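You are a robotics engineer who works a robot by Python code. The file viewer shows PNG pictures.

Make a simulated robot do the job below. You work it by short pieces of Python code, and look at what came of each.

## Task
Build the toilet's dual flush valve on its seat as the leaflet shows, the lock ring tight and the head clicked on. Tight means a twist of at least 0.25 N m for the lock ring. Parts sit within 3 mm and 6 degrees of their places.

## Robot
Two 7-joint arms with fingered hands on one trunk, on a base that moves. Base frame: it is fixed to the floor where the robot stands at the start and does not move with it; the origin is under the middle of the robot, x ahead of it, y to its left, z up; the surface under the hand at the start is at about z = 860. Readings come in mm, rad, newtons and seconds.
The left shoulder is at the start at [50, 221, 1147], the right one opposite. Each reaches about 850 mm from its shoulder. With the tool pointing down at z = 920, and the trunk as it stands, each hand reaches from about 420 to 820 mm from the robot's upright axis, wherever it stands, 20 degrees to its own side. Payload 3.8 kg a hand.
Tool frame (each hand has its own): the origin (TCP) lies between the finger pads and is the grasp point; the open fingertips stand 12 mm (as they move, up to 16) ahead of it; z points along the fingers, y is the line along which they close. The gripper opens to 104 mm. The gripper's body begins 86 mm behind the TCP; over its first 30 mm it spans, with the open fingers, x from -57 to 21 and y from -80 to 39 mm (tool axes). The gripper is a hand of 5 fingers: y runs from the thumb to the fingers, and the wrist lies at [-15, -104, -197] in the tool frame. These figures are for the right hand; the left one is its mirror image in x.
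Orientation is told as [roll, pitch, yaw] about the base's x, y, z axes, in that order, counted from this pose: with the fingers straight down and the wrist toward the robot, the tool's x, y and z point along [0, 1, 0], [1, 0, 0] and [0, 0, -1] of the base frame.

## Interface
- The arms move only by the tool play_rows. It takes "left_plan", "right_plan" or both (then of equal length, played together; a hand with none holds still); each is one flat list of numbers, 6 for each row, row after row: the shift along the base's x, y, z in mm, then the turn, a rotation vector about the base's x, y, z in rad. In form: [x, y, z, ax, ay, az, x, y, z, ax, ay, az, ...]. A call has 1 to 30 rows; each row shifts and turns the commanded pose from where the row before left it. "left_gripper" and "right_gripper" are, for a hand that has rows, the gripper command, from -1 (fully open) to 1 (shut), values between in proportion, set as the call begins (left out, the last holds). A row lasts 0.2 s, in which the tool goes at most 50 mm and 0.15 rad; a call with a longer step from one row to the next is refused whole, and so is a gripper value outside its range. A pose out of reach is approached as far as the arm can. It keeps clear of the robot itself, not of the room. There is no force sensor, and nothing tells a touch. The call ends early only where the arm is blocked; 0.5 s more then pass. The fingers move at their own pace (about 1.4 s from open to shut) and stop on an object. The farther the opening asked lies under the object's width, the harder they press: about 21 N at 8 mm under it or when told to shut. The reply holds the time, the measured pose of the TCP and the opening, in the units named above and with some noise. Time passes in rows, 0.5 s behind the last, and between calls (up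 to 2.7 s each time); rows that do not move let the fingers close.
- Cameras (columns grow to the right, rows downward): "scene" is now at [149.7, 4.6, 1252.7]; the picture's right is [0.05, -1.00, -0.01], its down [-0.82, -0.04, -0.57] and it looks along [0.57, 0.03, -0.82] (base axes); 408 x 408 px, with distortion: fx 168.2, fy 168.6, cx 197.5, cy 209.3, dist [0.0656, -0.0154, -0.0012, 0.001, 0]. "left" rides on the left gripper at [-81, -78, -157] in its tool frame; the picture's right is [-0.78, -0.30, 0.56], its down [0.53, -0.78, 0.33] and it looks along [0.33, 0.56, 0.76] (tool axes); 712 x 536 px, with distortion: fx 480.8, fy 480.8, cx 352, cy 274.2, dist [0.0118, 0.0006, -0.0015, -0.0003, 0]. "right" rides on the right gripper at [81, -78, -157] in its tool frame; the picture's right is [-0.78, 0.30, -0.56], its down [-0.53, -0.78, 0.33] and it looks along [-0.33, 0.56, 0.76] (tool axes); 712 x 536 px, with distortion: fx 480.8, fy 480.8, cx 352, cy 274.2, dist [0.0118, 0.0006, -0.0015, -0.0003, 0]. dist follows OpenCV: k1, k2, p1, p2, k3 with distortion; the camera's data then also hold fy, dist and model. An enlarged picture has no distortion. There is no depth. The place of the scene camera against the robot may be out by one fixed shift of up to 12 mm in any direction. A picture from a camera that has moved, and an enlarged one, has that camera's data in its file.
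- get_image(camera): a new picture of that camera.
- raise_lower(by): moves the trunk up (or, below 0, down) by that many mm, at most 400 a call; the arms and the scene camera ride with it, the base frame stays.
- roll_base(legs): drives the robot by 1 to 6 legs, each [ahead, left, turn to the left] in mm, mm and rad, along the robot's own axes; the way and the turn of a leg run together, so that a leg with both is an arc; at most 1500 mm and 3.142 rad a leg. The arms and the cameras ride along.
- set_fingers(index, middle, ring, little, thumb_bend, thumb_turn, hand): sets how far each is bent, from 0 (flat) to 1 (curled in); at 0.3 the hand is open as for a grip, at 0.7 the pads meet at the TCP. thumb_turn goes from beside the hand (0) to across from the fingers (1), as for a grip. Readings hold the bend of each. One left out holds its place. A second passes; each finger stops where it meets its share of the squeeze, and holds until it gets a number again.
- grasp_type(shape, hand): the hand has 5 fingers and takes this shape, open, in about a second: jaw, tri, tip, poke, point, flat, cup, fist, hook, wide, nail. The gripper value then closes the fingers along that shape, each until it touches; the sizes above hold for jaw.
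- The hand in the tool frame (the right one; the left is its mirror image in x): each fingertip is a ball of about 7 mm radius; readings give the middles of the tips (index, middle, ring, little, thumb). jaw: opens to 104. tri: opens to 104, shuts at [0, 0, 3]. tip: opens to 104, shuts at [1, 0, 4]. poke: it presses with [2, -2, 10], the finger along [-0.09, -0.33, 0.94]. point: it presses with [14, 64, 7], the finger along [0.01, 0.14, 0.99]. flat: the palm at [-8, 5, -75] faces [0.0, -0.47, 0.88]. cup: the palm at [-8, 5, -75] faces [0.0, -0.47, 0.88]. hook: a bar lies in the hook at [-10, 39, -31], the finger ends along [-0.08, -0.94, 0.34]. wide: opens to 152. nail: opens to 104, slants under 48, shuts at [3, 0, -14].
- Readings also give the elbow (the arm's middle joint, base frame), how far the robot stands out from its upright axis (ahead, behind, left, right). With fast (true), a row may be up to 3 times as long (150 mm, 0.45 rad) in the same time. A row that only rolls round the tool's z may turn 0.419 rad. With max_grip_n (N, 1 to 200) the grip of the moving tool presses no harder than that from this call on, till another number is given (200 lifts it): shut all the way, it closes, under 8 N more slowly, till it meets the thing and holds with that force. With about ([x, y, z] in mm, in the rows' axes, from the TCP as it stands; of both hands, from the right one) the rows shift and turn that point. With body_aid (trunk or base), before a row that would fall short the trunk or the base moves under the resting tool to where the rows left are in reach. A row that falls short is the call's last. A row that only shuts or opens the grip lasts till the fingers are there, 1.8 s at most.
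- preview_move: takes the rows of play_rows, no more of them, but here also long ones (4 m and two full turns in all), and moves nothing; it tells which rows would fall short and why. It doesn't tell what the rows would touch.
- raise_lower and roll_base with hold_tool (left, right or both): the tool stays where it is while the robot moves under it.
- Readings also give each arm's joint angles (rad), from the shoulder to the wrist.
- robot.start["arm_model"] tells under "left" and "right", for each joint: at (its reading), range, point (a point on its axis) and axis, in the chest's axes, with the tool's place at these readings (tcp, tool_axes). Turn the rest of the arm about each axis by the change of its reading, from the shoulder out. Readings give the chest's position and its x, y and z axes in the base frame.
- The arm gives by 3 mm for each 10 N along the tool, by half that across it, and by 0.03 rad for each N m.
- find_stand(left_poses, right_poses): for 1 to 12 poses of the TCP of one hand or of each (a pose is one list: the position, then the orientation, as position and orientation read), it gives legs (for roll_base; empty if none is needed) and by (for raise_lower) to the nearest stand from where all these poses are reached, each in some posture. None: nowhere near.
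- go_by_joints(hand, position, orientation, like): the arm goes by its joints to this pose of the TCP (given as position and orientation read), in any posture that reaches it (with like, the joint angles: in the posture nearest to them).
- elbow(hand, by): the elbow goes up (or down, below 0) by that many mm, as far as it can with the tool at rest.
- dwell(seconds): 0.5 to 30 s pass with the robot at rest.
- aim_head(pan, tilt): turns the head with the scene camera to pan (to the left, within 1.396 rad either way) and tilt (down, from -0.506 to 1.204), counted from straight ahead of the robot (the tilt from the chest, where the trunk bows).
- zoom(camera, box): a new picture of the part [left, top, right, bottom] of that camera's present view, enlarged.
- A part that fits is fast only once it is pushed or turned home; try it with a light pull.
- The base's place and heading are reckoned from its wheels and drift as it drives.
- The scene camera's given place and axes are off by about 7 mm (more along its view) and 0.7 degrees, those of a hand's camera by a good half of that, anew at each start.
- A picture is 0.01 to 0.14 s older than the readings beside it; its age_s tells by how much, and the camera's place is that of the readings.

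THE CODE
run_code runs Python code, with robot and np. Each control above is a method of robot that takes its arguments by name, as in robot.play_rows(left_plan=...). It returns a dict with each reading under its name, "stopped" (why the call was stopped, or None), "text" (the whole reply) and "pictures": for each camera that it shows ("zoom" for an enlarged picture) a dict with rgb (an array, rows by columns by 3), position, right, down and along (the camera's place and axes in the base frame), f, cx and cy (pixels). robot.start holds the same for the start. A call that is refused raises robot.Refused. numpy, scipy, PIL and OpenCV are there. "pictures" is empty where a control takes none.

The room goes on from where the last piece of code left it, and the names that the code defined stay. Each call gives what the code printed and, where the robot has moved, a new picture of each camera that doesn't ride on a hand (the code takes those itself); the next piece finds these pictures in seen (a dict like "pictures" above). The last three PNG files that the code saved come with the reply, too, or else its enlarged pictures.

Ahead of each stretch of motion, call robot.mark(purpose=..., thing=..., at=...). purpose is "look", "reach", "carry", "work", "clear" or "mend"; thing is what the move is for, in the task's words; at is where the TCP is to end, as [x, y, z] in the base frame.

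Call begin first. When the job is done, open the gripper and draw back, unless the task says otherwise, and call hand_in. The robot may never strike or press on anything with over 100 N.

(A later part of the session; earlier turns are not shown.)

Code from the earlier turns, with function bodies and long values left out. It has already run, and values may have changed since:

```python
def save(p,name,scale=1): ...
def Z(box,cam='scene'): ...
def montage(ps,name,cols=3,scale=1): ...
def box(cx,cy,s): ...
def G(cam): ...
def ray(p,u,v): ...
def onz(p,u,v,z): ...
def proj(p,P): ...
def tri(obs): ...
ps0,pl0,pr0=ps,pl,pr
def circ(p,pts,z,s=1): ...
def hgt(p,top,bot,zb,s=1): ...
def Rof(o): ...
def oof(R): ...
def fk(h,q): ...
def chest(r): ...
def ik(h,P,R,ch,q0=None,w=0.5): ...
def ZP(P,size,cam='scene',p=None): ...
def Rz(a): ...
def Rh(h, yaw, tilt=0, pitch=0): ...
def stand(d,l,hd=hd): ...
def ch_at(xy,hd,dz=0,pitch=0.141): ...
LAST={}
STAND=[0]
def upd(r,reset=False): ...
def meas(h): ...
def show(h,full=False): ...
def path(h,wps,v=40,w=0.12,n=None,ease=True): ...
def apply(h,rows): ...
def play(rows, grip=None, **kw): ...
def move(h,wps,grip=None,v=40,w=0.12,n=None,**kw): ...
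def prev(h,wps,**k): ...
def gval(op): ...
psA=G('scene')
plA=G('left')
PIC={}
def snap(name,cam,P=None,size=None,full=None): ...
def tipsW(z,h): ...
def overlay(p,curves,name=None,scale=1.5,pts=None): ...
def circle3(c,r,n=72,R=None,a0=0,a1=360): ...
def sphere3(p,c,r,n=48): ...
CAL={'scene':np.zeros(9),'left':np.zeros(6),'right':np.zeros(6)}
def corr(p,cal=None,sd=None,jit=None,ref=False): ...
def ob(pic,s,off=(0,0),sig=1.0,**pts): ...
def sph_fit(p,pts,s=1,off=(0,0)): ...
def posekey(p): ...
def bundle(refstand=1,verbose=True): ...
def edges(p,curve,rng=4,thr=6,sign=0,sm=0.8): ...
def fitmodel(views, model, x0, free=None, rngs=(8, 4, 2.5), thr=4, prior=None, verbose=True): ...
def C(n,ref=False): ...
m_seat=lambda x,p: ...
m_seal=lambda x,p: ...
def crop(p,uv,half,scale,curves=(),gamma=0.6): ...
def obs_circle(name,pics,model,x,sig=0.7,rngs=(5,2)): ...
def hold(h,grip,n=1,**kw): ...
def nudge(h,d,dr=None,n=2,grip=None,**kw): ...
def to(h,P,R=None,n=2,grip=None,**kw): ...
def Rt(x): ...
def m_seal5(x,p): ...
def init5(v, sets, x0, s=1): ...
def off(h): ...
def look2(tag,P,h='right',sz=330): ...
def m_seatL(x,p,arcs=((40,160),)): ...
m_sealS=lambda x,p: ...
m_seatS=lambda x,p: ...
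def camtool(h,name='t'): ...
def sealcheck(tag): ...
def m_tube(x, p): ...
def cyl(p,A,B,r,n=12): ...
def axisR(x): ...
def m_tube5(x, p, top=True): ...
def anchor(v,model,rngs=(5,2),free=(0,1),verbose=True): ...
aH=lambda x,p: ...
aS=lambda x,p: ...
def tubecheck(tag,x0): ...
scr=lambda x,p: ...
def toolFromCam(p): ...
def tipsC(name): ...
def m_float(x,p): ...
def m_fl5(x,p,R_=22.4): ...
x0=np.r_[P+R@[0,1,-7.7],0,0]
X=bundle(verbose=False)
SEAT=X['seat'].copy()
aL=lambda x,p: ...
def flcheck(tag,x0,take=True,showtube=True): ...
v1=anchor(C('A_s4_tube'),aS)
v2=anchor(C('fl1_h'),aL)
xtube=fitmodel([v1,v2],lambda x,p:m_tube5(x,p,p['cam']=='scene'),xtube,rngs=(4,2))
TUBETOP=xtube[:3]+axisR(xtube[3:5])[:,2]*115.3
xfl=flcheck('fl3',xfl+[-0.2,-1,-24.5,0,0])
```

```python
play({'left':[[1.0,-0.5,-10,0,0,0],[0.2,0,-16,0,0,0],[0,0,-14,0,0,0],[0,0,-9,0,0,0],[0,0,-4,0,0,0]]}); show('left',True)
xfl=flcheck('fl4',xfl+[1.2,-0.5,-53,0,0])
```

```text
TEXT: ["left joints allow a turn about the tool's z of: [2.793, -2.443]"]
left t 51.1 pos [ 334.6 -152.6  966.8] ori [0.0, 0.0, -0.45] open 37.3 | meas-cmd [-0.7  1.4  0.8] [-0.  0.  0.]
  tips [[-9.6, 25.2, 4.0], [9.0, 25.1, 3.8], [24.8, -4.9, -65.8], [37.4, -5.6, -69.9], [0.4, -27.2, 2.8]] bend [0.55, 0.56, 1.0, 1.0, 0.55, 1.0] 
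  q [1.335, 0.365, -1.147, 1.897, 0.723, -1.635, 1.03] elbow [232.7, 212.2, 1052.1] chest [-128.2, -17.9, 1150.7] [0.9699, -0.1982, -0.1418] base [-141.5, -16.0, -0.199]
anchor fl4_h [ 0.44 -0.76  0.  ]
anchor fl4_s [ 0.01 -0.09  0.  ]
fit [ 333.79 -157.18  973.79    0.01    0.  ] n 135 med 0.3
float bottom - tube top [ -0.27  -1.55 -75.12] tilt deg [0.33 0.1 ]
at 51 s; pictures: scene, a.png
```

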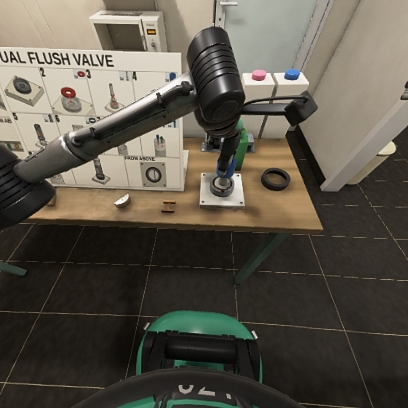

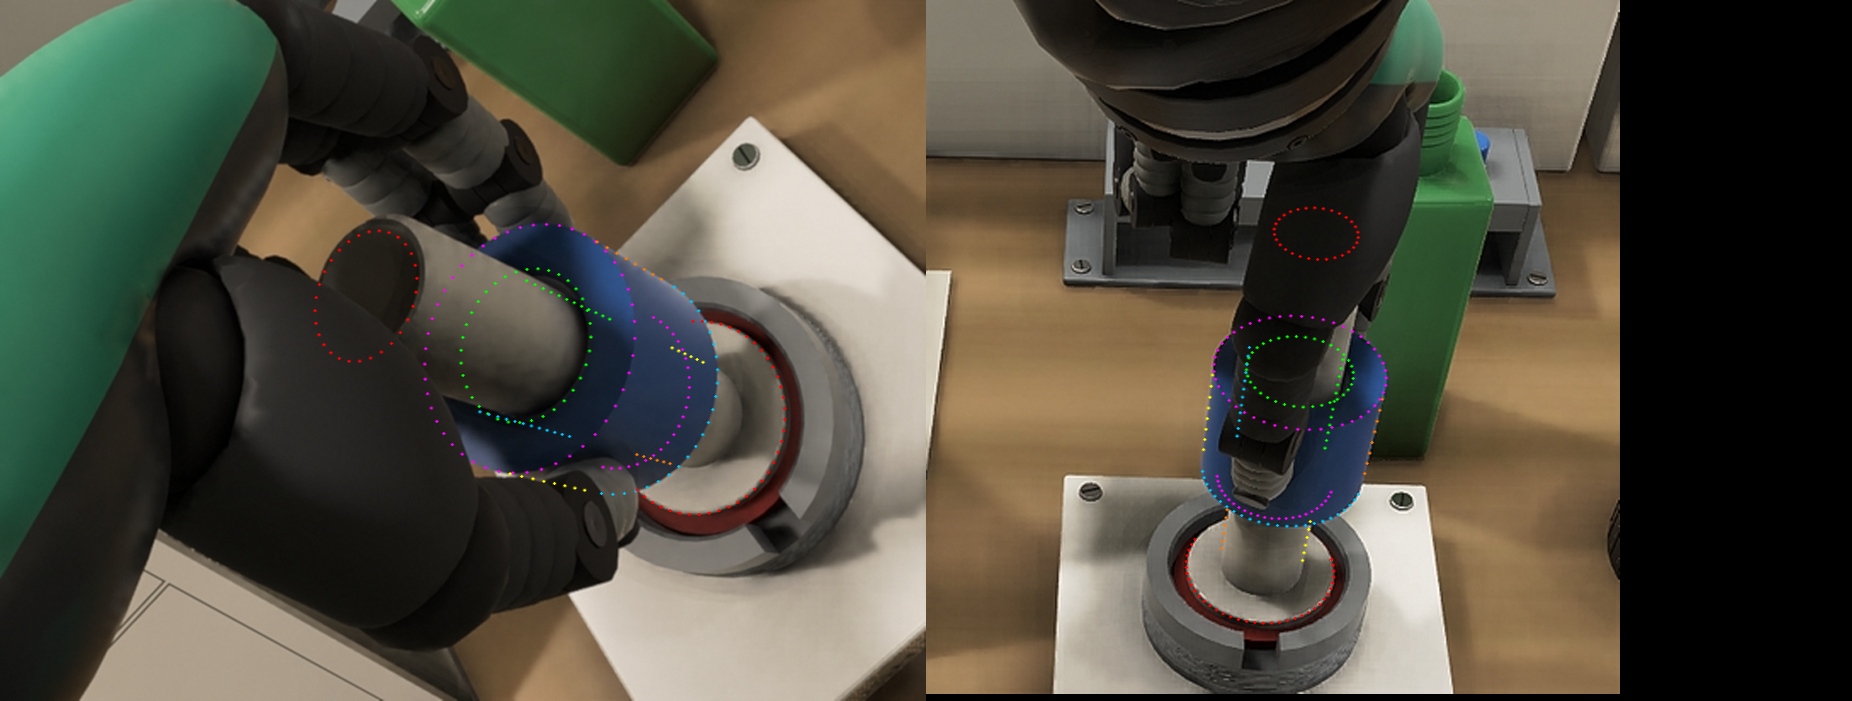

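```python
robot.mark(purpose='clear',thing='the blue float',at=[330,130,1090])
hold('left',gval(64))
move('left',[([335,-153,1045],None),([325,-60,1085],Rh('left',-0.35)),([330,130,1095],Rh('left',-0.2))]); show('left',True)
TH=-0.192; O0=np.array([-141.5,-16.])
def TF(P): P=np.array(P); return np.r_[Rz(-TH)[:2,:2]@(P[:2]-O0),P[2:]].round(0)
def FT(u,v): return Rz(TH)[:2,:2]@np.array([u,v])+O0
psAc=corr(dict(psA,cam='scene',stand=1,base=PIC['A_s_seat']['base'])); plAc=corr(dict(plA,cam='left',stand=1,base=[0,0,0])); pl0c=corr(dict(pl0,cam='left',stand=0,base=[0,0,0]),ref=True); vr=C('A_r_full')
print('corner NR',TF(onz(psAc,806/2.5,574/2.5,860)),'edge',TF(onz(psAc,5/2.5,543/2.5,860)),'FR',TF(onz(vr,563/1.5,165/1.5,860)))
print('pillar',TF(onz(psAc,803/2.5,478/2.5,0)),TF(onz(psAc,845/2.5,478/2.5,0)),'wall far',TF(onz(psAc,735/2.5,327/2.5,0)),TF(onz(vr,622/1.5,547/1.5,0)),TF(onz(vr,690/1.5,272/1.5,0)))
print('leg',TF(onz(psAc,595/2.5,710/2.5,0)),TF(onz(psAc,62/2.5,688/2.5,0)))
h_,e=tri([(pl0c,665/1.5,137/1.5),(plAc,441/1.5,229/1.5)]); print('head top',h_,e,TF(h_))
g_,e=tri([(pl0c,147/1.5,311/1.5),(plAc,24/1.5,441/1.5)]); print('housing top',g_,e,TF(g_))
print('case',TF(tri([(pl0c,546/1.5,33/1.5),(plAc,408/1.5,146/1.5)])[0]))
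print('seat',TF(SEAT))
montage([snap('A_s5_tube','scene',[334,-154,950],68)],'a.png',1,2)
```

```text
TEXT: ["left joints allow a turn about the tool's z of: [2.793, -2.443]"]
left t 52.8 pos [ 334.6 -152.8  966.8] ori [0.0, 0.0, -0.45] open 64.1 | meas-cmd [-0.7  1.2  0.8] [-0.  0.  0.]
  tips [[-9.6, 38.9, 3.3], [9.3, 39.2, 4.2], [26.1, -7.6, -55.8], [36.4, -6.8, -62.5], [0.2, -40.2, 3.2]] bend [0.45, 0.46, 0.95, 0.97, 0.45, 1.0] 
  q [1.335, 0.365, -1.147, 1.897, 0.723, -1.634, 1.03] elbow [232.7, 212.2, 1052.1] chest [-128.2, -18.0, 1150.7] [0.9698, -0.1982, -0.1418] base [-141.5, -16.0, -0.199]
TEXT: ["left joints allow a turn about the tool's z of: [3.491, -2.443]"]
left t 55.6 pos [ 329.3  131.2 1093.2] ori [-0.002, 0.001, -0.204] open 64.1 | meas-cmd [-0.7  1.2 -1.8] [-2.  1. -4.]
left t 55.6 pos [ 329.3  131.2 1093.2] ori [-0.002, 0.001, -0.204] open 64.1 | meas-cmd [-0.7  1.2 -1.8] [-2.  1. -4.]
  tips [[-9.6, 38.9, 3.3], [9.3, 39.2, 4.2], [25.2, -7.1, -55.5], [35.4, -7.7, -61.5], [0.2, -40.2, 3.2]] bend [0.45, 0.46, 0.95, 0.96, 0.45, 1.0] 
  q [1.457, 1.271, -0.799, 2.283, 1.33, -1.644, 0.906] elbow [110.0, 438.3, 1142.8] chest [-130.6, -16.0, 1153.9] [0.9703, -0.1984, -0.1384] base [-141.5, -16.0, -0.199]
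corner NR [ 384. -292.  860.] edge [381. 518. 860.] FR [1125. -295.  860.]
pillar [ 1278. -1088.     0.] [ 1283. -1234.     0.] wall far [ 2266. -1095.     0.] [ 1281. -1103.     0.] [ 2279. -1101.     0.]
leg [ 419. -252.    0.] [ 419. 1204.    0.]
head top [840.07 148.45 911.55] [1.1, 1.1] [932. 349. 912.]
housing top [1066.24  705.2   981.78] [0.8, 0.8] [1048.  938.  982.]
case [2192.  669.  228.]
seat [493. -45. 901.]
at 56 s; pictures: scene, a.png
```

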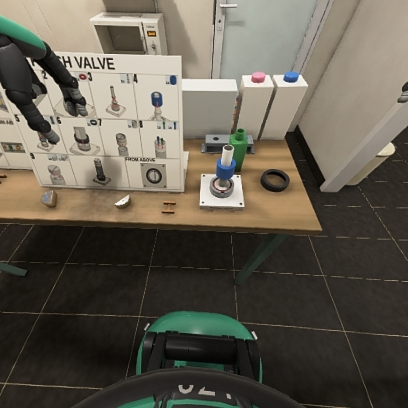

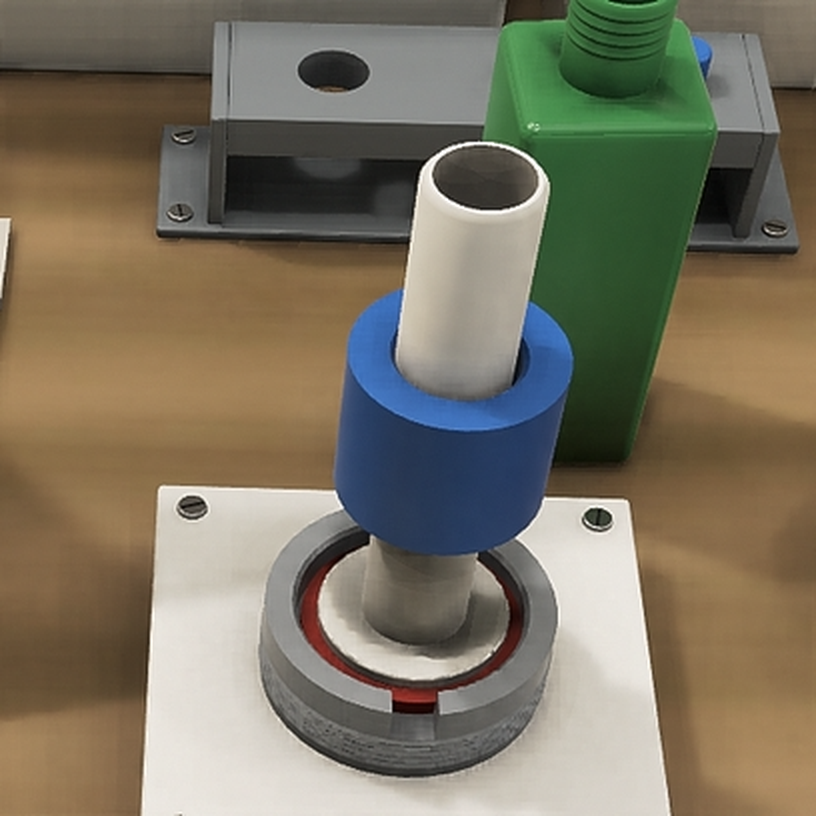

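```python
for z in (50,150,250,350): print(z,[TF(onz(psAc,u/2.5,v/2.5,z)) for u,v in ((490,777),(365,817),(640,840),(340,930),(657,930))])
print(LAST['stands out'])
print([TF(onz(psAc,u/2.5,v/2.5,z)) for z in (500,700) for u,v in ((380,828),(620,848))])
print('leg top',TF(onz(psAc,700/2.5,587/2.5,820)),TF(onz(psAc,720/2.5,590/2.5,820)))
```

```text
50 [array([248.,  23.,  50.]), array([160., 305.,  50.]), array([ 152., -315.,   50.]), array([-21., 311.,  50.]), array([  12., -325.,   50.])]
150 [array([241.,  22., 150.]), array([160., 279., 150.]), array([ 153., -288.,  150.]), array([ -5., 286., 150.]), array([  25., -298.,  150.])]
250 [array([234.,  20., 250.]), array([161., 254., 250.]), array([ 154., -261.,  250.]), array([ 10., 260., 250.]), array([  38., -270.,  250.])]
350 [array([228.,  18., 350.]), array([161., 229., 350.]), array([ 155., -235.,  350.]), array([ 26., 234., 350.]), array([  51., -243.,  350.])]
[551.0, 345.0, 568.0, 572.0]
[array([151., 167., 500.]), array([ 147., -166.,  500.]), array([155., 123., 700.]), array([ 152., -120.,  700.])]
leg top [ 384. -207.  820.] [ 382. -228.  820.]
at 56 s; pictures: none, as the robot has not moved
```

```python
robot.mark(purpose='reach',thing='the housing and the head on the far side of the table',at=[1066,705,975])
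r=upd(robot.raise_lower(by=150),True); show('left',True); show('right',True)
upd(robot.aim_head(pan=-0.6,tilt=0.75))
r=upd(robot.roll_base(legs=[[53,-293,0.007],[0,-518,1.571]]),True); STAND[0]=2
print(r['text'])
p=snap('B_s_full','scene'); save(p,'a.png',2.5)
```

```text
left t 58.1 pos [ 330.8  131.  1243.5] ori [-0.003, 0.005, -0.201] open 64.1 | meas-cmd [0. 0. 0.] [0. 0. 0.]
  tips [[-9.6, 38.9, 3.3], [9.3, 39.2, 4.2], [25.2, -7.1, -55.5], [35.4, -7.7, -61.5], [0.2, -40.2, 3.2]] bend [0.45, 0.46, 0.95, 0.96, 0.45, 1.0] 
  q [1.121, 1.066, -0.581, 2.168, 1.161, -1.765, 0.812] elbow [113.3, 412.7, 1256.0] chest [-163.8, -11.6, 1304.0] [0.9795, -0.2002, -0.0196] base [-141.5, -16.0, -0.199]
right t 58.1 pos [ 270.  -439.  1249.8] ori [0.002, 0.0, -0.344] open 48.2 | meas-cmd [0. 0. 0.] [0. 0. 0.]
  tips [[9.1, 32.4, 4.3], [-8.8, 30.8, 3.8], [-25.2, -7.3, -56.3], [-36.6, -8.4, -62.0], [-0.6, -32.0, 3.3]] bend [0.51, 0.52, 0.95, 0.96, 0.5, 1.0] 
  q [1.126, 1.133, -0.574, 1.902, 1.108, -1.677, 0.649] elbow [-91.0, -515.7, 1266.3] chest [-163.8, -11.6, 1304.0] [0.9795, -0.2002, -0.0196] base [-141.5, -16.0, -0.199]
clock: 65.7
left_position: [-42.8, -228.7, 1244.2]
left_orientation: [-0.002, 0.003, 1.403]
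left_opening: 64.1
left_shape: tri
left_bend: [0.45, 0.46, 0.95, 0.96, 0.45, 1.0]
left_fingertips: [[-9.6, 38.9, 3.3], [9.3, 39.2, 4.2], [25.2, -7.1, -55.5], [35.4, -7.7, -61.5], [0.2, -40.2, 3.2]]
left_joint angles: [1.122, 1.066, -0.581, 2.166, 1.162, -1.766, 0.812]
left_elbow: [-313.3, -455.0, 1255.4]
right_position: [528.4, -269.5, 1250.9]
right_orientation: [0.001, -0.002, 1.262]
right_opening: 48.2
right_shape: tri
right_bend: [0.51, 0.52, 0.95, 0.96, 0.5, 1.0]
right_fingertips: [[9.1, 32.4, 4.3], [-8.8, 30.8, 3.8], [-25.2, -7.3, -56.3], [-36.6, -8.4, -62.0], [-0.6, -32.0, 3.3]]
right_joint angles: [1.126, 1.133, -0.574, 1.904, 1.108, -1.679, 0.649]
right_elbow: [617.8, -625.0, 1261.0]
trunk travel left (down, up): [-374.0, 83.0]
robot x, y, heading: [120.8, -693.6, 1.403]
stands out: [552.0, 358.0, 549.0, 554.0]
chest position: [116.1, -717.6, 1302.9]
chest axes: [[0.1656, 0.986, -0.0195], [-0.9862, 0.1656, -0.0012], [0.0021, 0.0195, 0.9998]]
head pan, tilt: [-0.602, 0.75]
cut short: leg 2
at 66 s; pictures: scene, a.png
```

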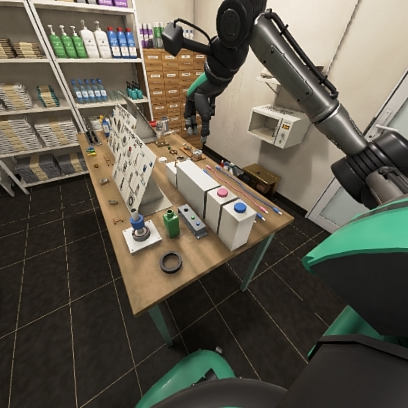

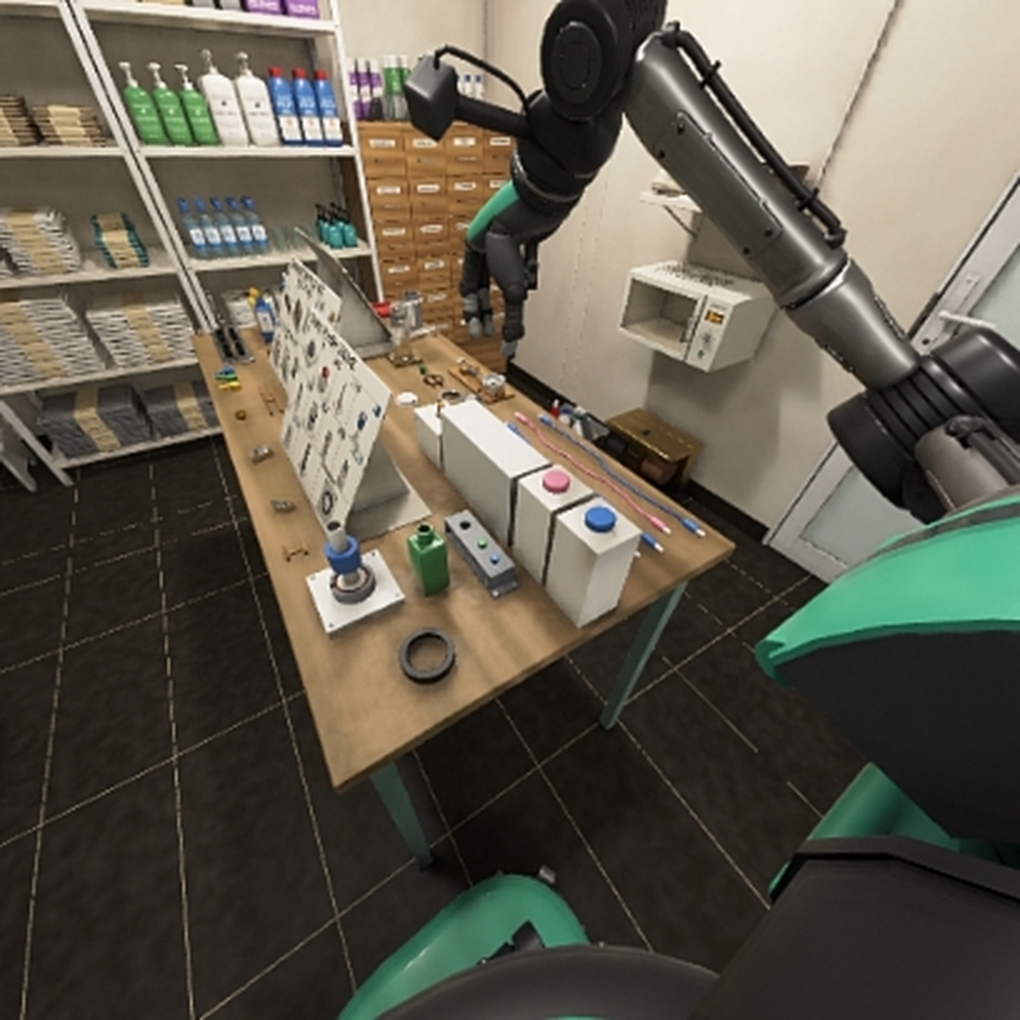

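```python
print({k:v for k,v in r.items() if k not in LAST or 'cut' in k or k=='stopped'}.keys(), r.get('cut short'), r['stopped'])
v=C('B_s_full')
print('seat',TF(onz(v,352/2.5,583/2.5,901)),'NR',TF(onz(v,335/2.5,788/2.5,860)),'FR',TF(onz(v,735/2.5,545/2.5,860)),'NL',TF(onz(v,194/2.5,336/2.5,860)))
print('legs',TF(onz(v,425/2.5,864/2.5,0)),TF(onz(v,606/2.5,727/2.5,0)),'robot',TF(LAST['robot x, y, heading'][:2]))
print('case',TF(onz(v,660/2.5,492/2.5,0)),'wall',TF(onz(v,760/2.5,540/2.5,0)))
a=Z([140,105,210,175]); save(a,'a.png',2.4)
b=Z([120,290,260,408]); save(b,'b.png',2)
```

```text
dict_keys(['stopped', 'text', 'cut short', 'pictures']) leg 2 None
seat [487. -54. 901.] NR [ 379. -294.  860.] FR [1113. -298.  860.] NL [ 402. 1248.  860.]
legs [ 425. -253.    0.] [1063. -257.    0.] robot [ 387. -615.]
case [2146.  477.    0.] wall [2263.   -9.    0.]
at 66 s; pictures: a.png, b.png
```

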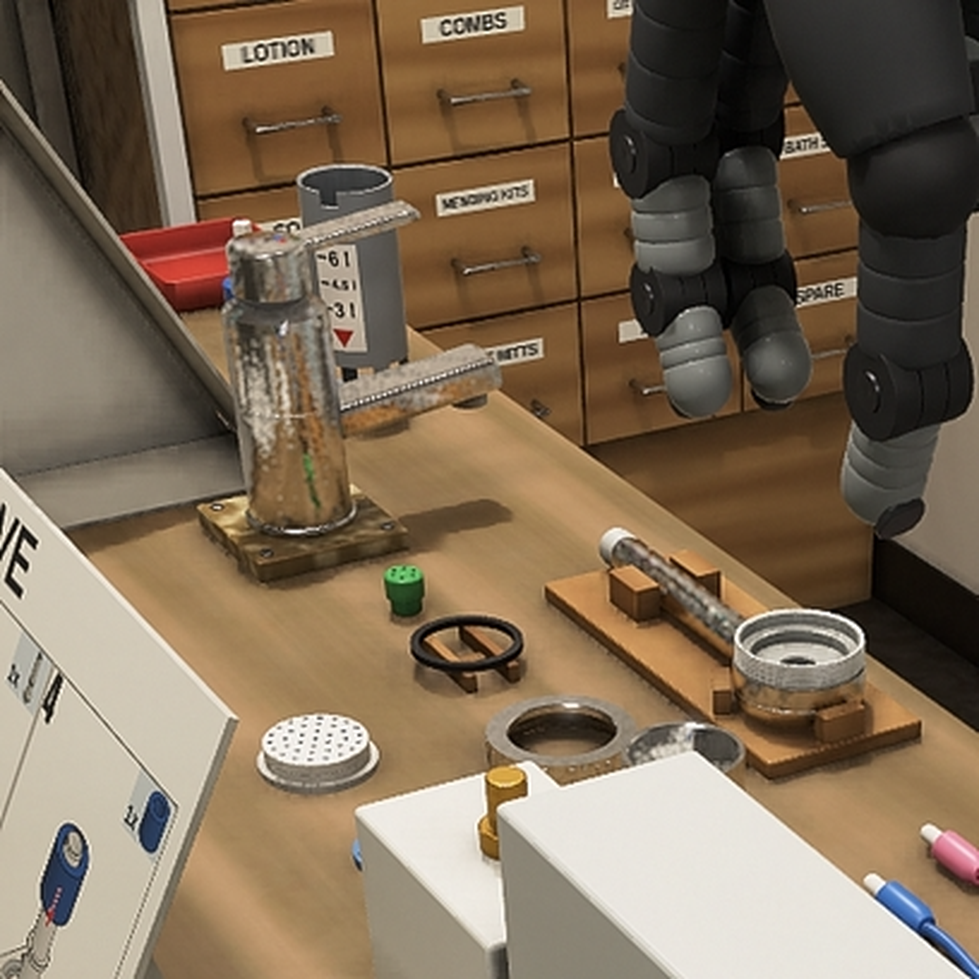

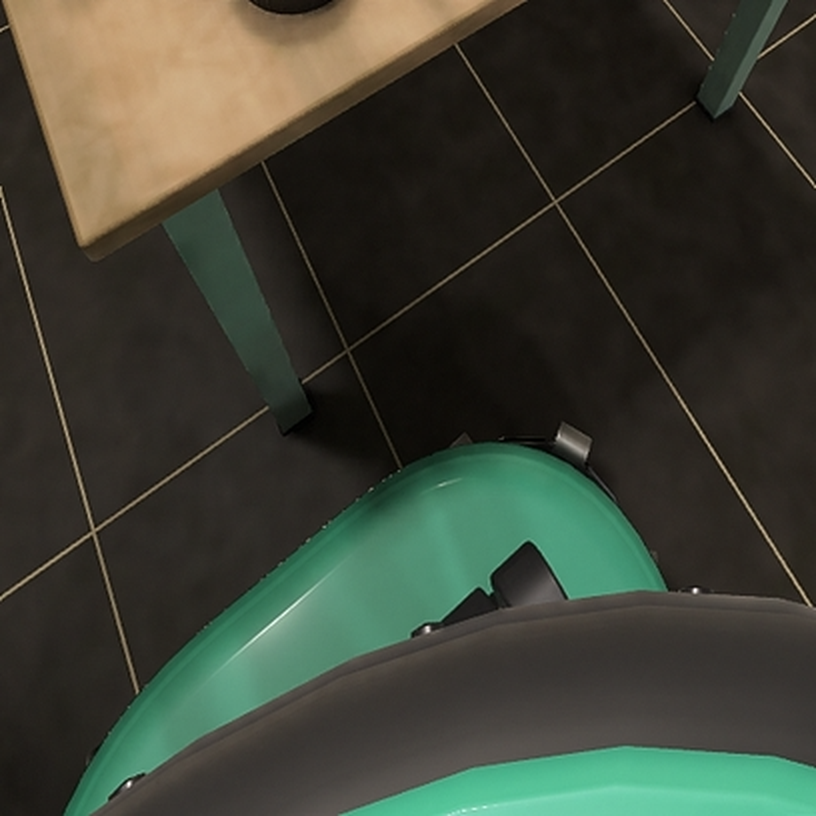

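```python
def leg(a,b):
    d=Rz(-a[2])[:2,:2]@(np.array(b[:2],float)-np.array(a[:2],float)); th=(b[2]-a[2]+np.pi)%(2*np.pi)-np.pi
    if abs(th)>1e-6: d=Rz(-th/2)[:2,:2]@d*(th/2)/np.sin(th/2)
    return [float(d[0]),float(d[1]),float(th)]
W=[(393,-606,np.pi/2+0.029),(1118,-620,np.pi/2),(1450,-293,np.pi)]
legs=[leg(W[i],W[i+1]) for i in range(len(W)-1)]; print(legs)
r=upd(robot.roll_base(legs=legs),True); STAND[0]=3
print(r.get('cut short'),r['robot x, y, heading'],TF(r['robot x, y, heading'][:2]),r['robot x, y, heading'][2]-TH)
p=snap('C_s_full','scene'); save(p,'a.png',2.5)
```

```text
[[-24.511518819580278, -724.7461888711263, -0.028999999999999915], [-3.926990816987179, -517.5773896789185, 1.5707963267948966]]
leg 2 [1228.8, -590.8, 2.948] [1455. -303.] 3.14
at 75 s; pictures: scene, a.png
```

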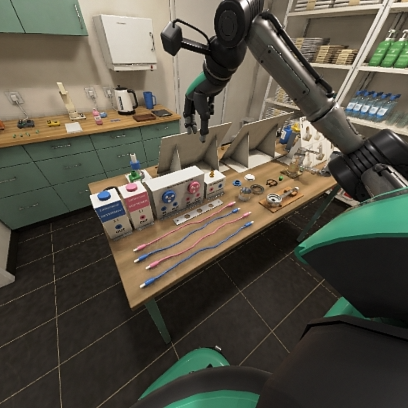

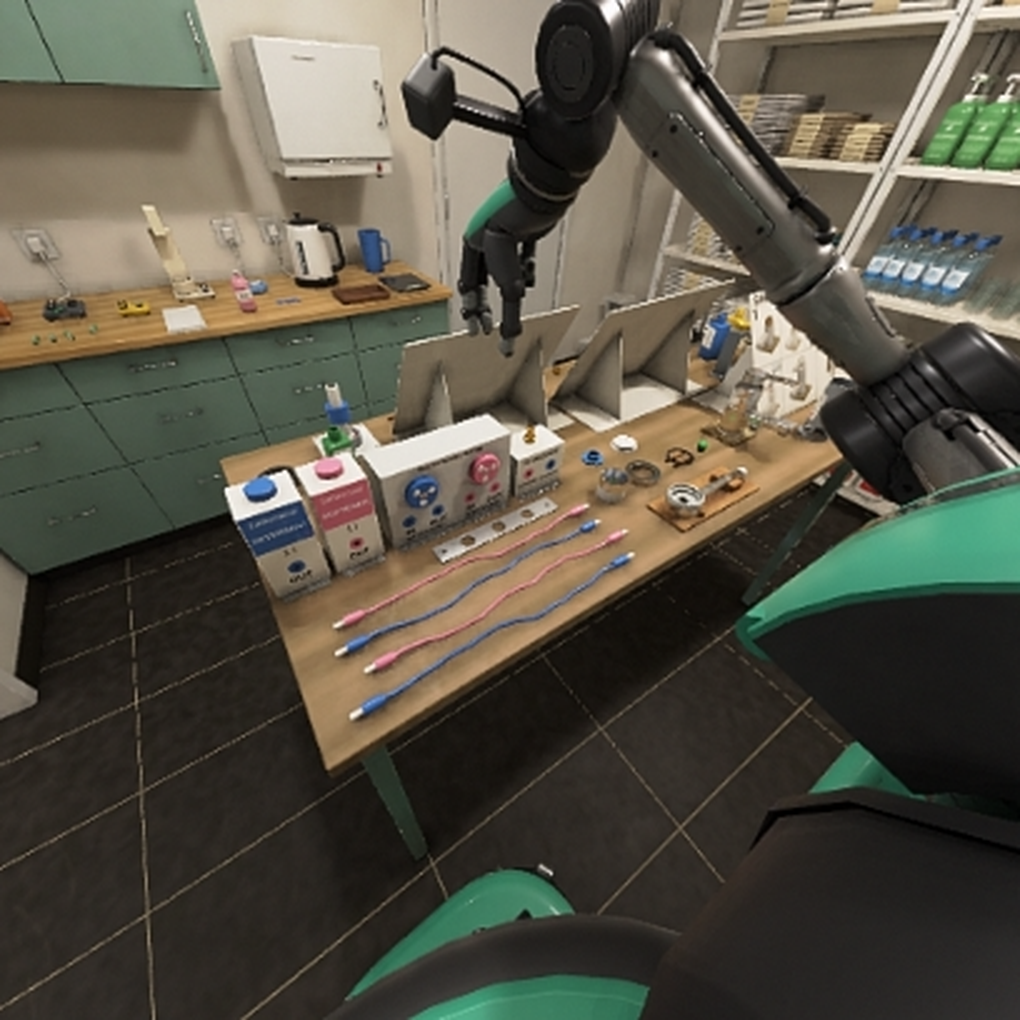

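```python
v=C('C_s_full')
print('FR',TF(onz(v,330/2.5,770/2.5,860)),'far edge',TF(onz(v,835/2.5,460/2.5,860)),'NR',TF(onz(v,222/2.5,460/2.5,860)),'head',TF(onz(v,613/2.5,473/2.5,908)),'tube',TF(onz(v,332/2.5,386/2.5,1015)))
```

```text
FR [1113. -303.  860.] far edge [1119.  850.  860.] NR [ 380. -296.  860.] head [922. 348. 908.] tube [ 486.  -51. 1015.]
at 75 s; pictures: none, as the robot has not moved
```

```python
r=upd(robot.roll_base(legs=[leg((1455,-303,3.14),(1428,615,np.pi))]),True); STAND[0]=4
print(r.get('cut short'),r['robot x, y, heading'],TF(r['robot x, y, heading'][:2]),r['robot x, y, heading'][2]-TH)
upd(robot.aim_head(pan=0.0,tilt=0.85),True)
p=snap('D_s_full','scene'); save(p,'a.png',2.5)
Hd=np.r_[FT(924,348),900]; Hs=np.r_[FT(1040,935),930]
a=snap('D_s_head','scene',Hd,50); b=snap('D_s_hous','scene',Hs,90)
save(a,'b.png',2.2); save(b,'c.png',2.4)
show('left',True); show('right',True)
```

```text
None [1385.3, 315.9, 2.932] [1435.  617.] 3.124
left t 81.8 pos [ 917.7  174.9 1244.3] ori [-0.001, 0.004, 2.931] open 64.1 | meas-cmd [0. 0. 0.] [0. 0. 0.]
  tips [[-9.6, 38.9, 3.3], [9.3, 39.2, 4.2], [25.2, -7.1, -55.5], [35.4, -7.7, -61.5], [0.2, -40.2, 3.2]] bend [0.45, 0.46, 0.95, 0.96, 0.45, 1.0] 
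  q [1.122, 1.066, -0.581, 2.166, 1.162, -1.766, 0.812] elbow [1132.0, -109.1, 1256.4] chest [1414.7, 310.7, 1303.8] [-0.9778, 0.2086, -0.0195] base [1385.3, 315.8, 2.932]
right t 81.8 pos [ 983.3  742.4 1251.4] ori [0.002, -0.002, 2.789] open 48.2 | meas-cmd [0. 0. 0.] [0. 0. 0.]
  tips [[9.1, 32.4, 4.3], [-8.8, 30.8, 3.8], [-25.2, -7.3, -56.3], [-36.6, -8.4, -62.0], [-0.6, -32.0, 3.3]] bend [0.51, 0.52, 0.95, 0.96, 0.5, 1.0] 
  q [1.126, 1.133, -0.574, 1.904, 1.108, -1.679, 0.649] elbow [1342.5, 816.1, 1262.6] chest [1414.7, 310.7, 1303.8] [-0.9778, 0.2086, -0.0195] base [1385.3, 315.8, 2.932]
at 82 s; pictures: scene, a.png, b.png, c.png
```

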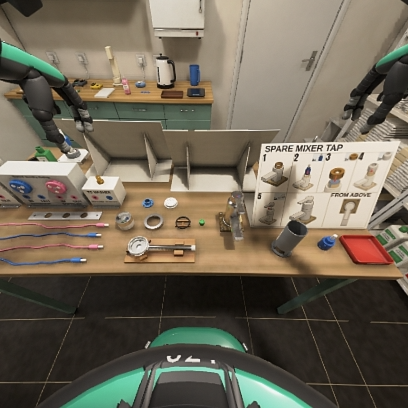

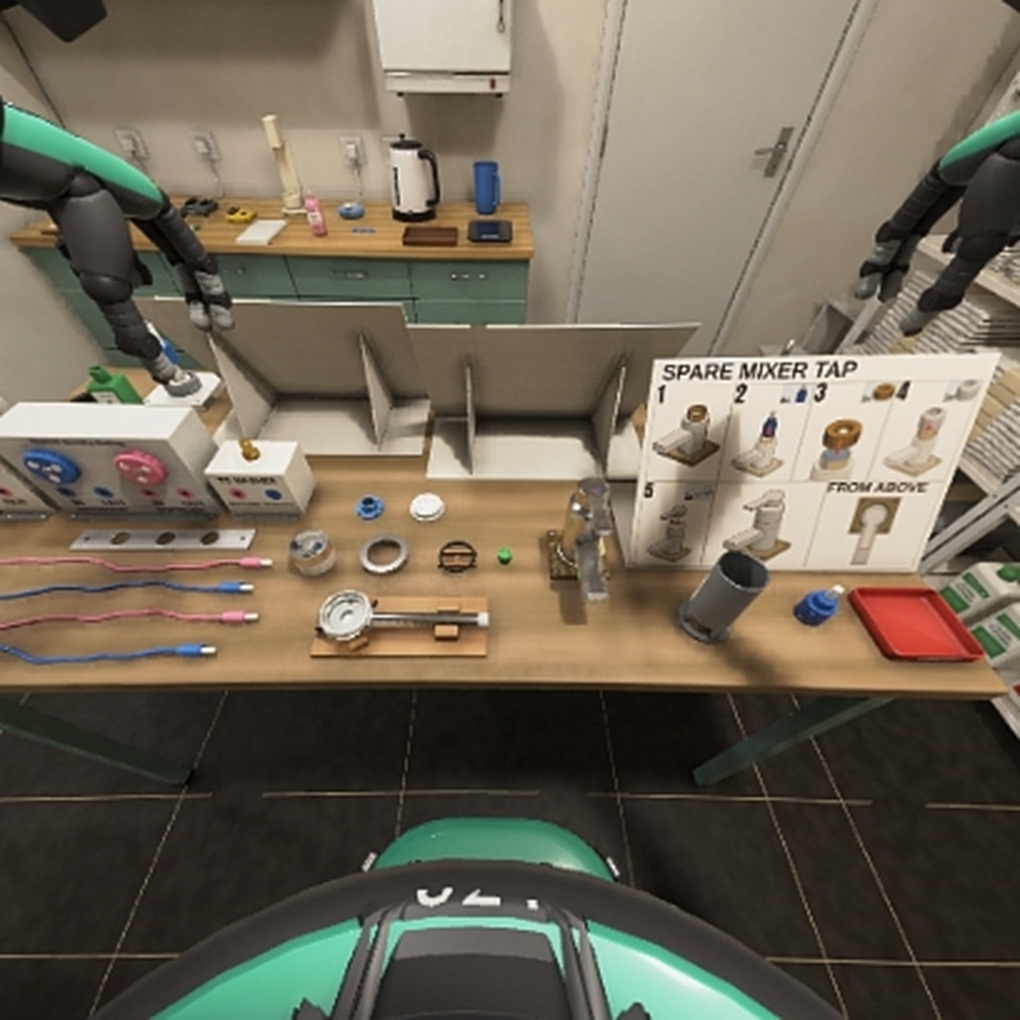

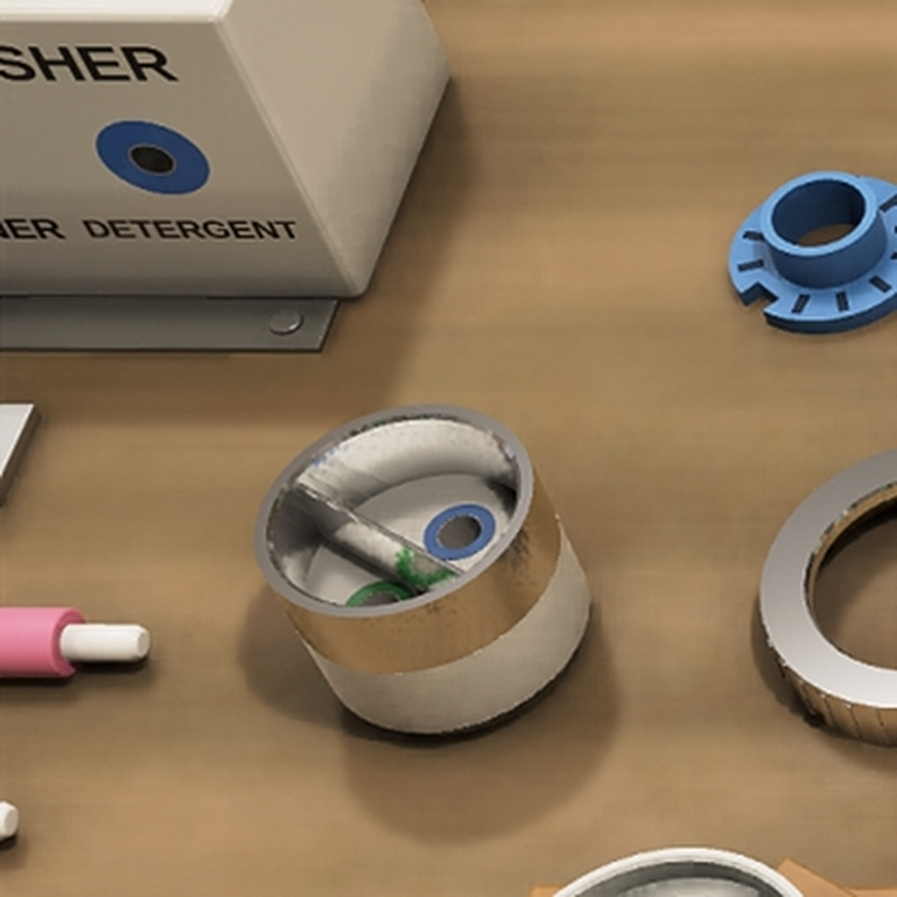

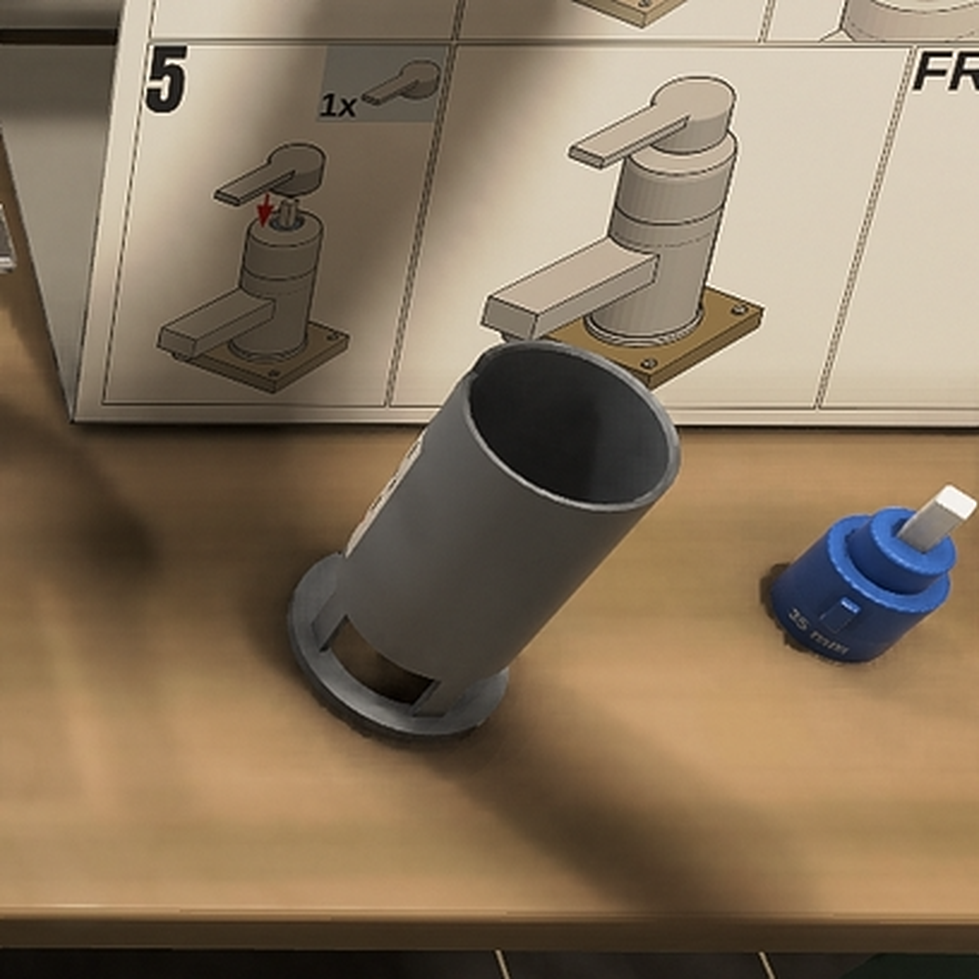

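```python
pl=snap('D_l_full','left'); pr=snap('D_r_full','right')
montage([pl,pr],'a.png',2)
v=C('D_s_hous'); s=2.4
for z in (975,985,995): print(z,'top',circ(v,[(464,400),(540,340),(682,450),(610,512),(500,470),(630,370)],z,s))
for z in (866,870,874): print(z,'flange',circ(v,[(287,620),(310,565),(330,690),(400,728),(470,722),(508,680)],z,s))
v=C('D_s_head'); s=2.2
for z in (900,905,910): print(z,'head top',circ(v,[(256,545),(300,455),(430,404),(533,480),(480,565),(340,617)],z,s))
for z in (865,870): print(z,'head low',circ(v,[(345,705),(430,732),(520,708),(580,645),(591,600)],z,s))
```

```text
975 top (array([1044.6,  700.3]), np.float64(58.9), 0.56)
985 top (array([1049.9,  692.1]), np.float64(57.5), 0.55)
995 top (array([1055.2,  683.8]), np.float64(56.2), 0.53)
866 flange (array([1050.6,  687.8]), np.float64(67.4), 0.59)
870 flange (array([1052.2,  685.2]), np.float64(66.9), 0.58)
874 flange (array([1053.9,  682.7]), np.float64(66.4), 0.58)
900 head top (array([833.5, 144.1]), np.float64(56.0), 0.57)
905 head top (array([837.8, 146. ]), np.float64(55.5), 0.57)
910 head top (array([842.1, 148. ]), np.float64(54.9), 0.56)
865 head low (array([840.3, 147.5]), np.float64(55.8), 0.26)
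870 head low (array([844.3, 149.3]), np.float64(55.3), 0.26)
at 82 s; pictures: a.png
```

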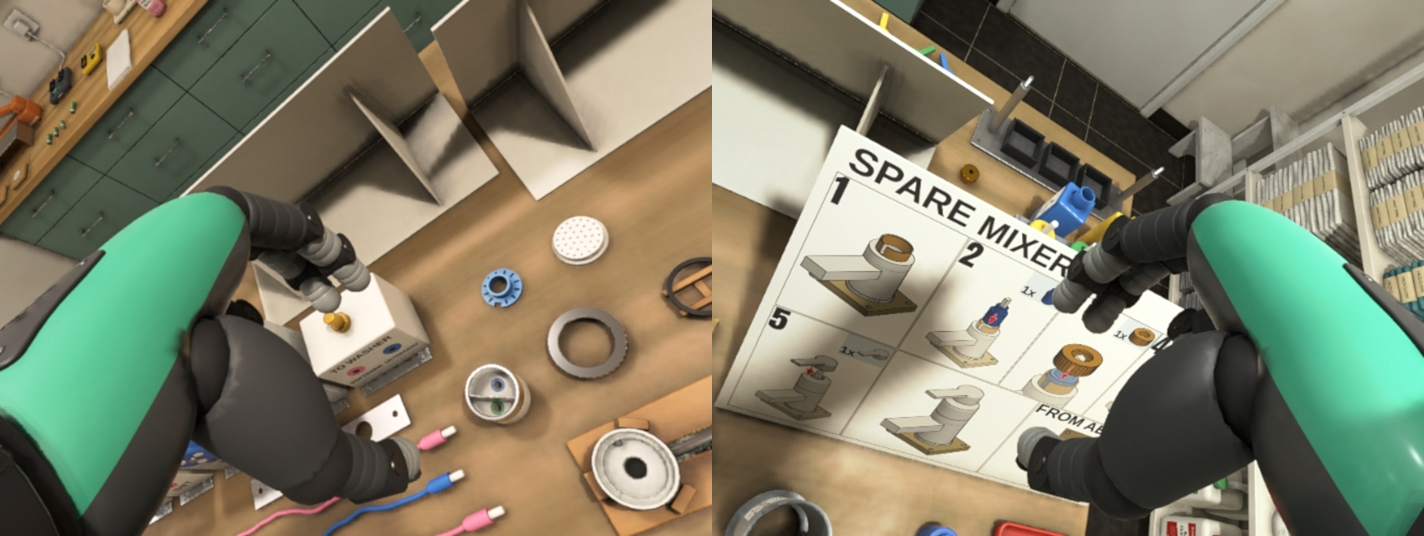

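```python
a=snap('D_l_head','left',[840,147,895],120); b=snap('D_r_hous','right',[1050,690,985],200)
save(a,'a.png',1.8); save(b,'b.png',1.5)
```

```text
at 82 s; pictures: a.png, b.png
```

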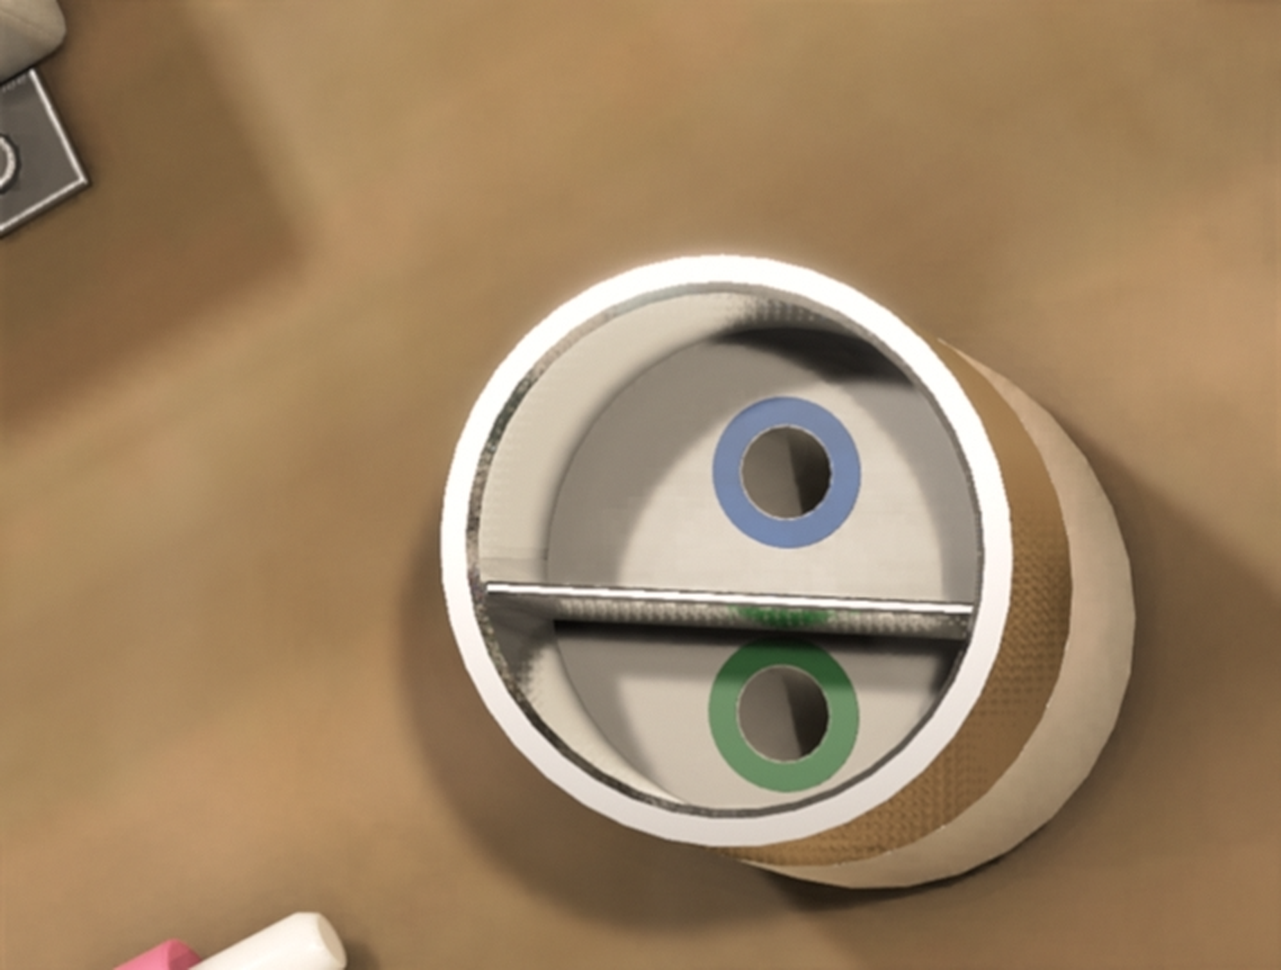

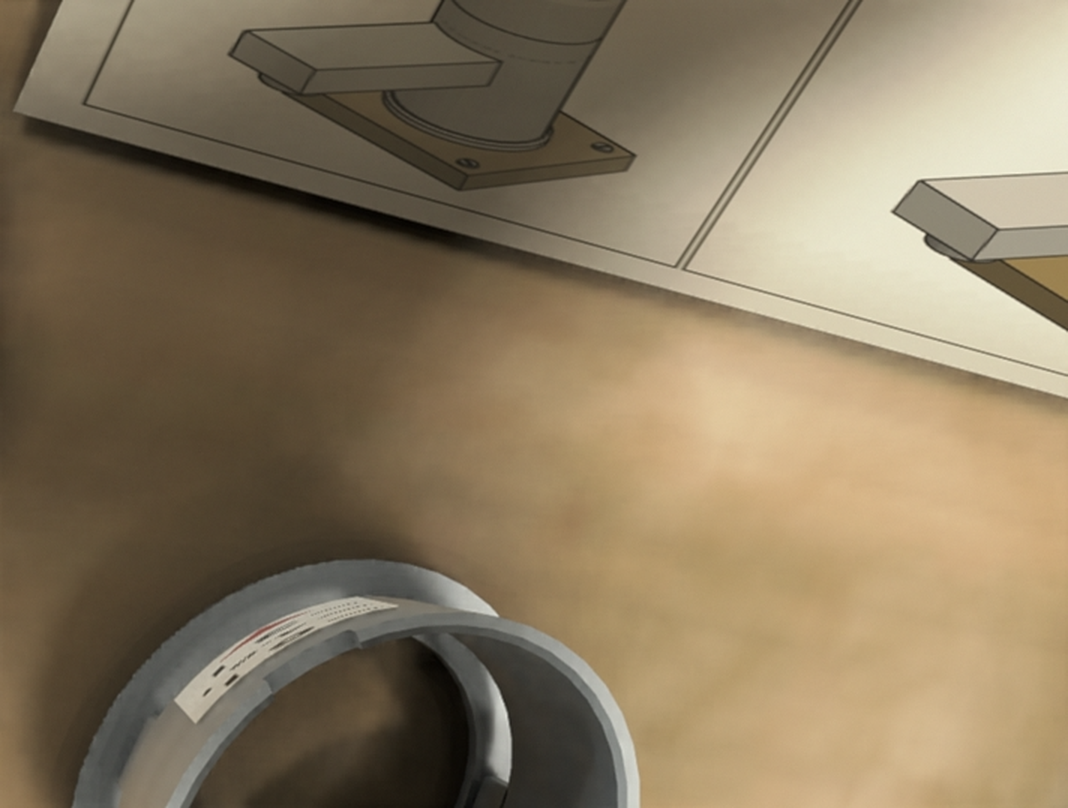

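```python
vl=C('D_l_head'); vs=C('D_s_head')
def px(u,v,s): return ((u+.5)/s-.5,(v+.5)/s-.5)
print('blue',tri([(vl,*px(787,472,1.8)),(vs,*px(459,531,2.2))]))
for z in (905,908,911): print(z,circ(vl,[(441,540),(720,255),(1011,560),(735,846),(530,335),(925,330),(930,760),(520,755)],z,1.8),circ(vl,[(467,540),(720,281),(985,560),(735,818)],z,1.8))
def m_head(x,p):
    # cx,cy,ztop,Ro,Ri,zfloor,blue az,blue dist,green dist
    c=np.array(x[:3]); d=np.array([np.cos(x[6]),np.sin(x[6]),0]); f=np.array([x[0],x[1],x[5]])
    L=[circle3(c,x[3],60),circle3(c,x[4],60),circle3(f+d*x[7],x[9],24),circle3(f+d*x[7],x[10],24)]
    if p['cam']!='scene': L+=[circle3(f-d*x[8],x[9],24),circle3(f-d*x[8],x[10],24)]
    return L
B=onz(vl,*px(787,472,1.8),889); Gn=onz(vl,*px(783,713,1.8),889); print(B,Gn,np.degrees(np.arctan2(*(B-Gn)[1::-1])),np.linalg.norm(B-Gn))
az=np.arctan2(*(B-Gn)[1::-1])
xh=fitmodel([vl,vs],m_head,[840,147,908,27.6,25.2,889,az,10,14,7.4,4.6],rngs=(8,5,3,2))
print('blue az',np.degrees(xh[6]))
montage([overlay(vl,m_head(xh,vl),scale=1.3),overlay(vs,m_head(xh,vs),scale=1.7)],'a.png',2)
vs=C('D_s_hous'); vr=C('D_r_hous')
def m_hous(x,p):
    # cx,cy,ztop,Ro,Ri,zflange,Rf
    o=np.array(p['position']); az=np.degrees(np.arctan2(o[1]-x[1],o[0]-x[0]))
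    L=[circle3(x[:3],x[3],60),circle3(x[:3],x[4],60),circle3([x[0],x[1],x[5]],x[6],40,a0=az-100,a1=az+100)]
    if p['cam']=='scene': L+=cyl(p,[x[0],x[1],x[2]-8],[x[0],x[1],x[2]-80],x[3])
    return L
print([circ(vr,[(440,612),(530,628),(600,680),(635,760),(360,630)],z,1.5) for z in(985,990,995)],circ(vr,[(75,800),(140,665),(260,577),(380,559),(480,600)],870,1.5))
xg=fitmodel([vs,vr],m_hous,[1052,688,990,28.3,26,870,33.5],rngs=(10,6,3,2))
montage([overlay(vr,m_hous(xg,vr),scale=1.3),overlay(vs,m_hous(xg,vs),scale=1.7)],'b.png',2)
for n_,pts in (('notch',[(265,675),(356,631)]),):
    Q=np.array([onz(vr,*px(u,v,1.5),xg[2]) for u,v in pts]); print(Q,np.degrees(np.arctan2(Q[:,1]-xg[1],Q[:,0]-xg[0])),np.linalg.norm(Q[0]-Q[1]))
```

```text
blue (array([854.68, 162.07, 913.61]), [0.9, 0.9])
905 (array([853.3, 150.3]), np.float64(56.5), 0.33) (array([853.3, 150.2]), np.float64(51.2), 0.04)
908 (array([854.2, 150.8]), np.float64(56.2), 0.33) (array([854.3, 150.7]), np.float64(50.9), 0.04)
911 (array([855.2, 151.3]), np.float64(55.9), 0.33) (array([855.3, 151.3]), np.float64(50.5), 0.04)
[847.06 157.47 889.  ] [864.73 142.04 889.  ] 138.8725191049324 23.460084537881134
fit [841.14 147.65 907.57  24.49  24.5  889.27   2.37   9.75  14.73   7.45
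   4.32] n 179 med 0.21
blue az 135.87830356273247
[(array([1063.4,  688.6]), np.float64(56.6), 0.07), (array([1063.,  688.]), np.float64(55.9), 0.06), (array([1062.5,  687.4]), np.float64(55.2), 0.06)] (array([1061.4,  687.2]), np.float64(64.5), 0.09)
fit [1051.75  687.71  988.83   25.72   25.7   866.08   33.31] n 166 med 0.15
[[1042.3   668.09  988.83]
 [1037.22  677.3   988.83]] [-115.71 -144.37] 10.518578657423198
at 82 s; pictures: a.png, b.png
```

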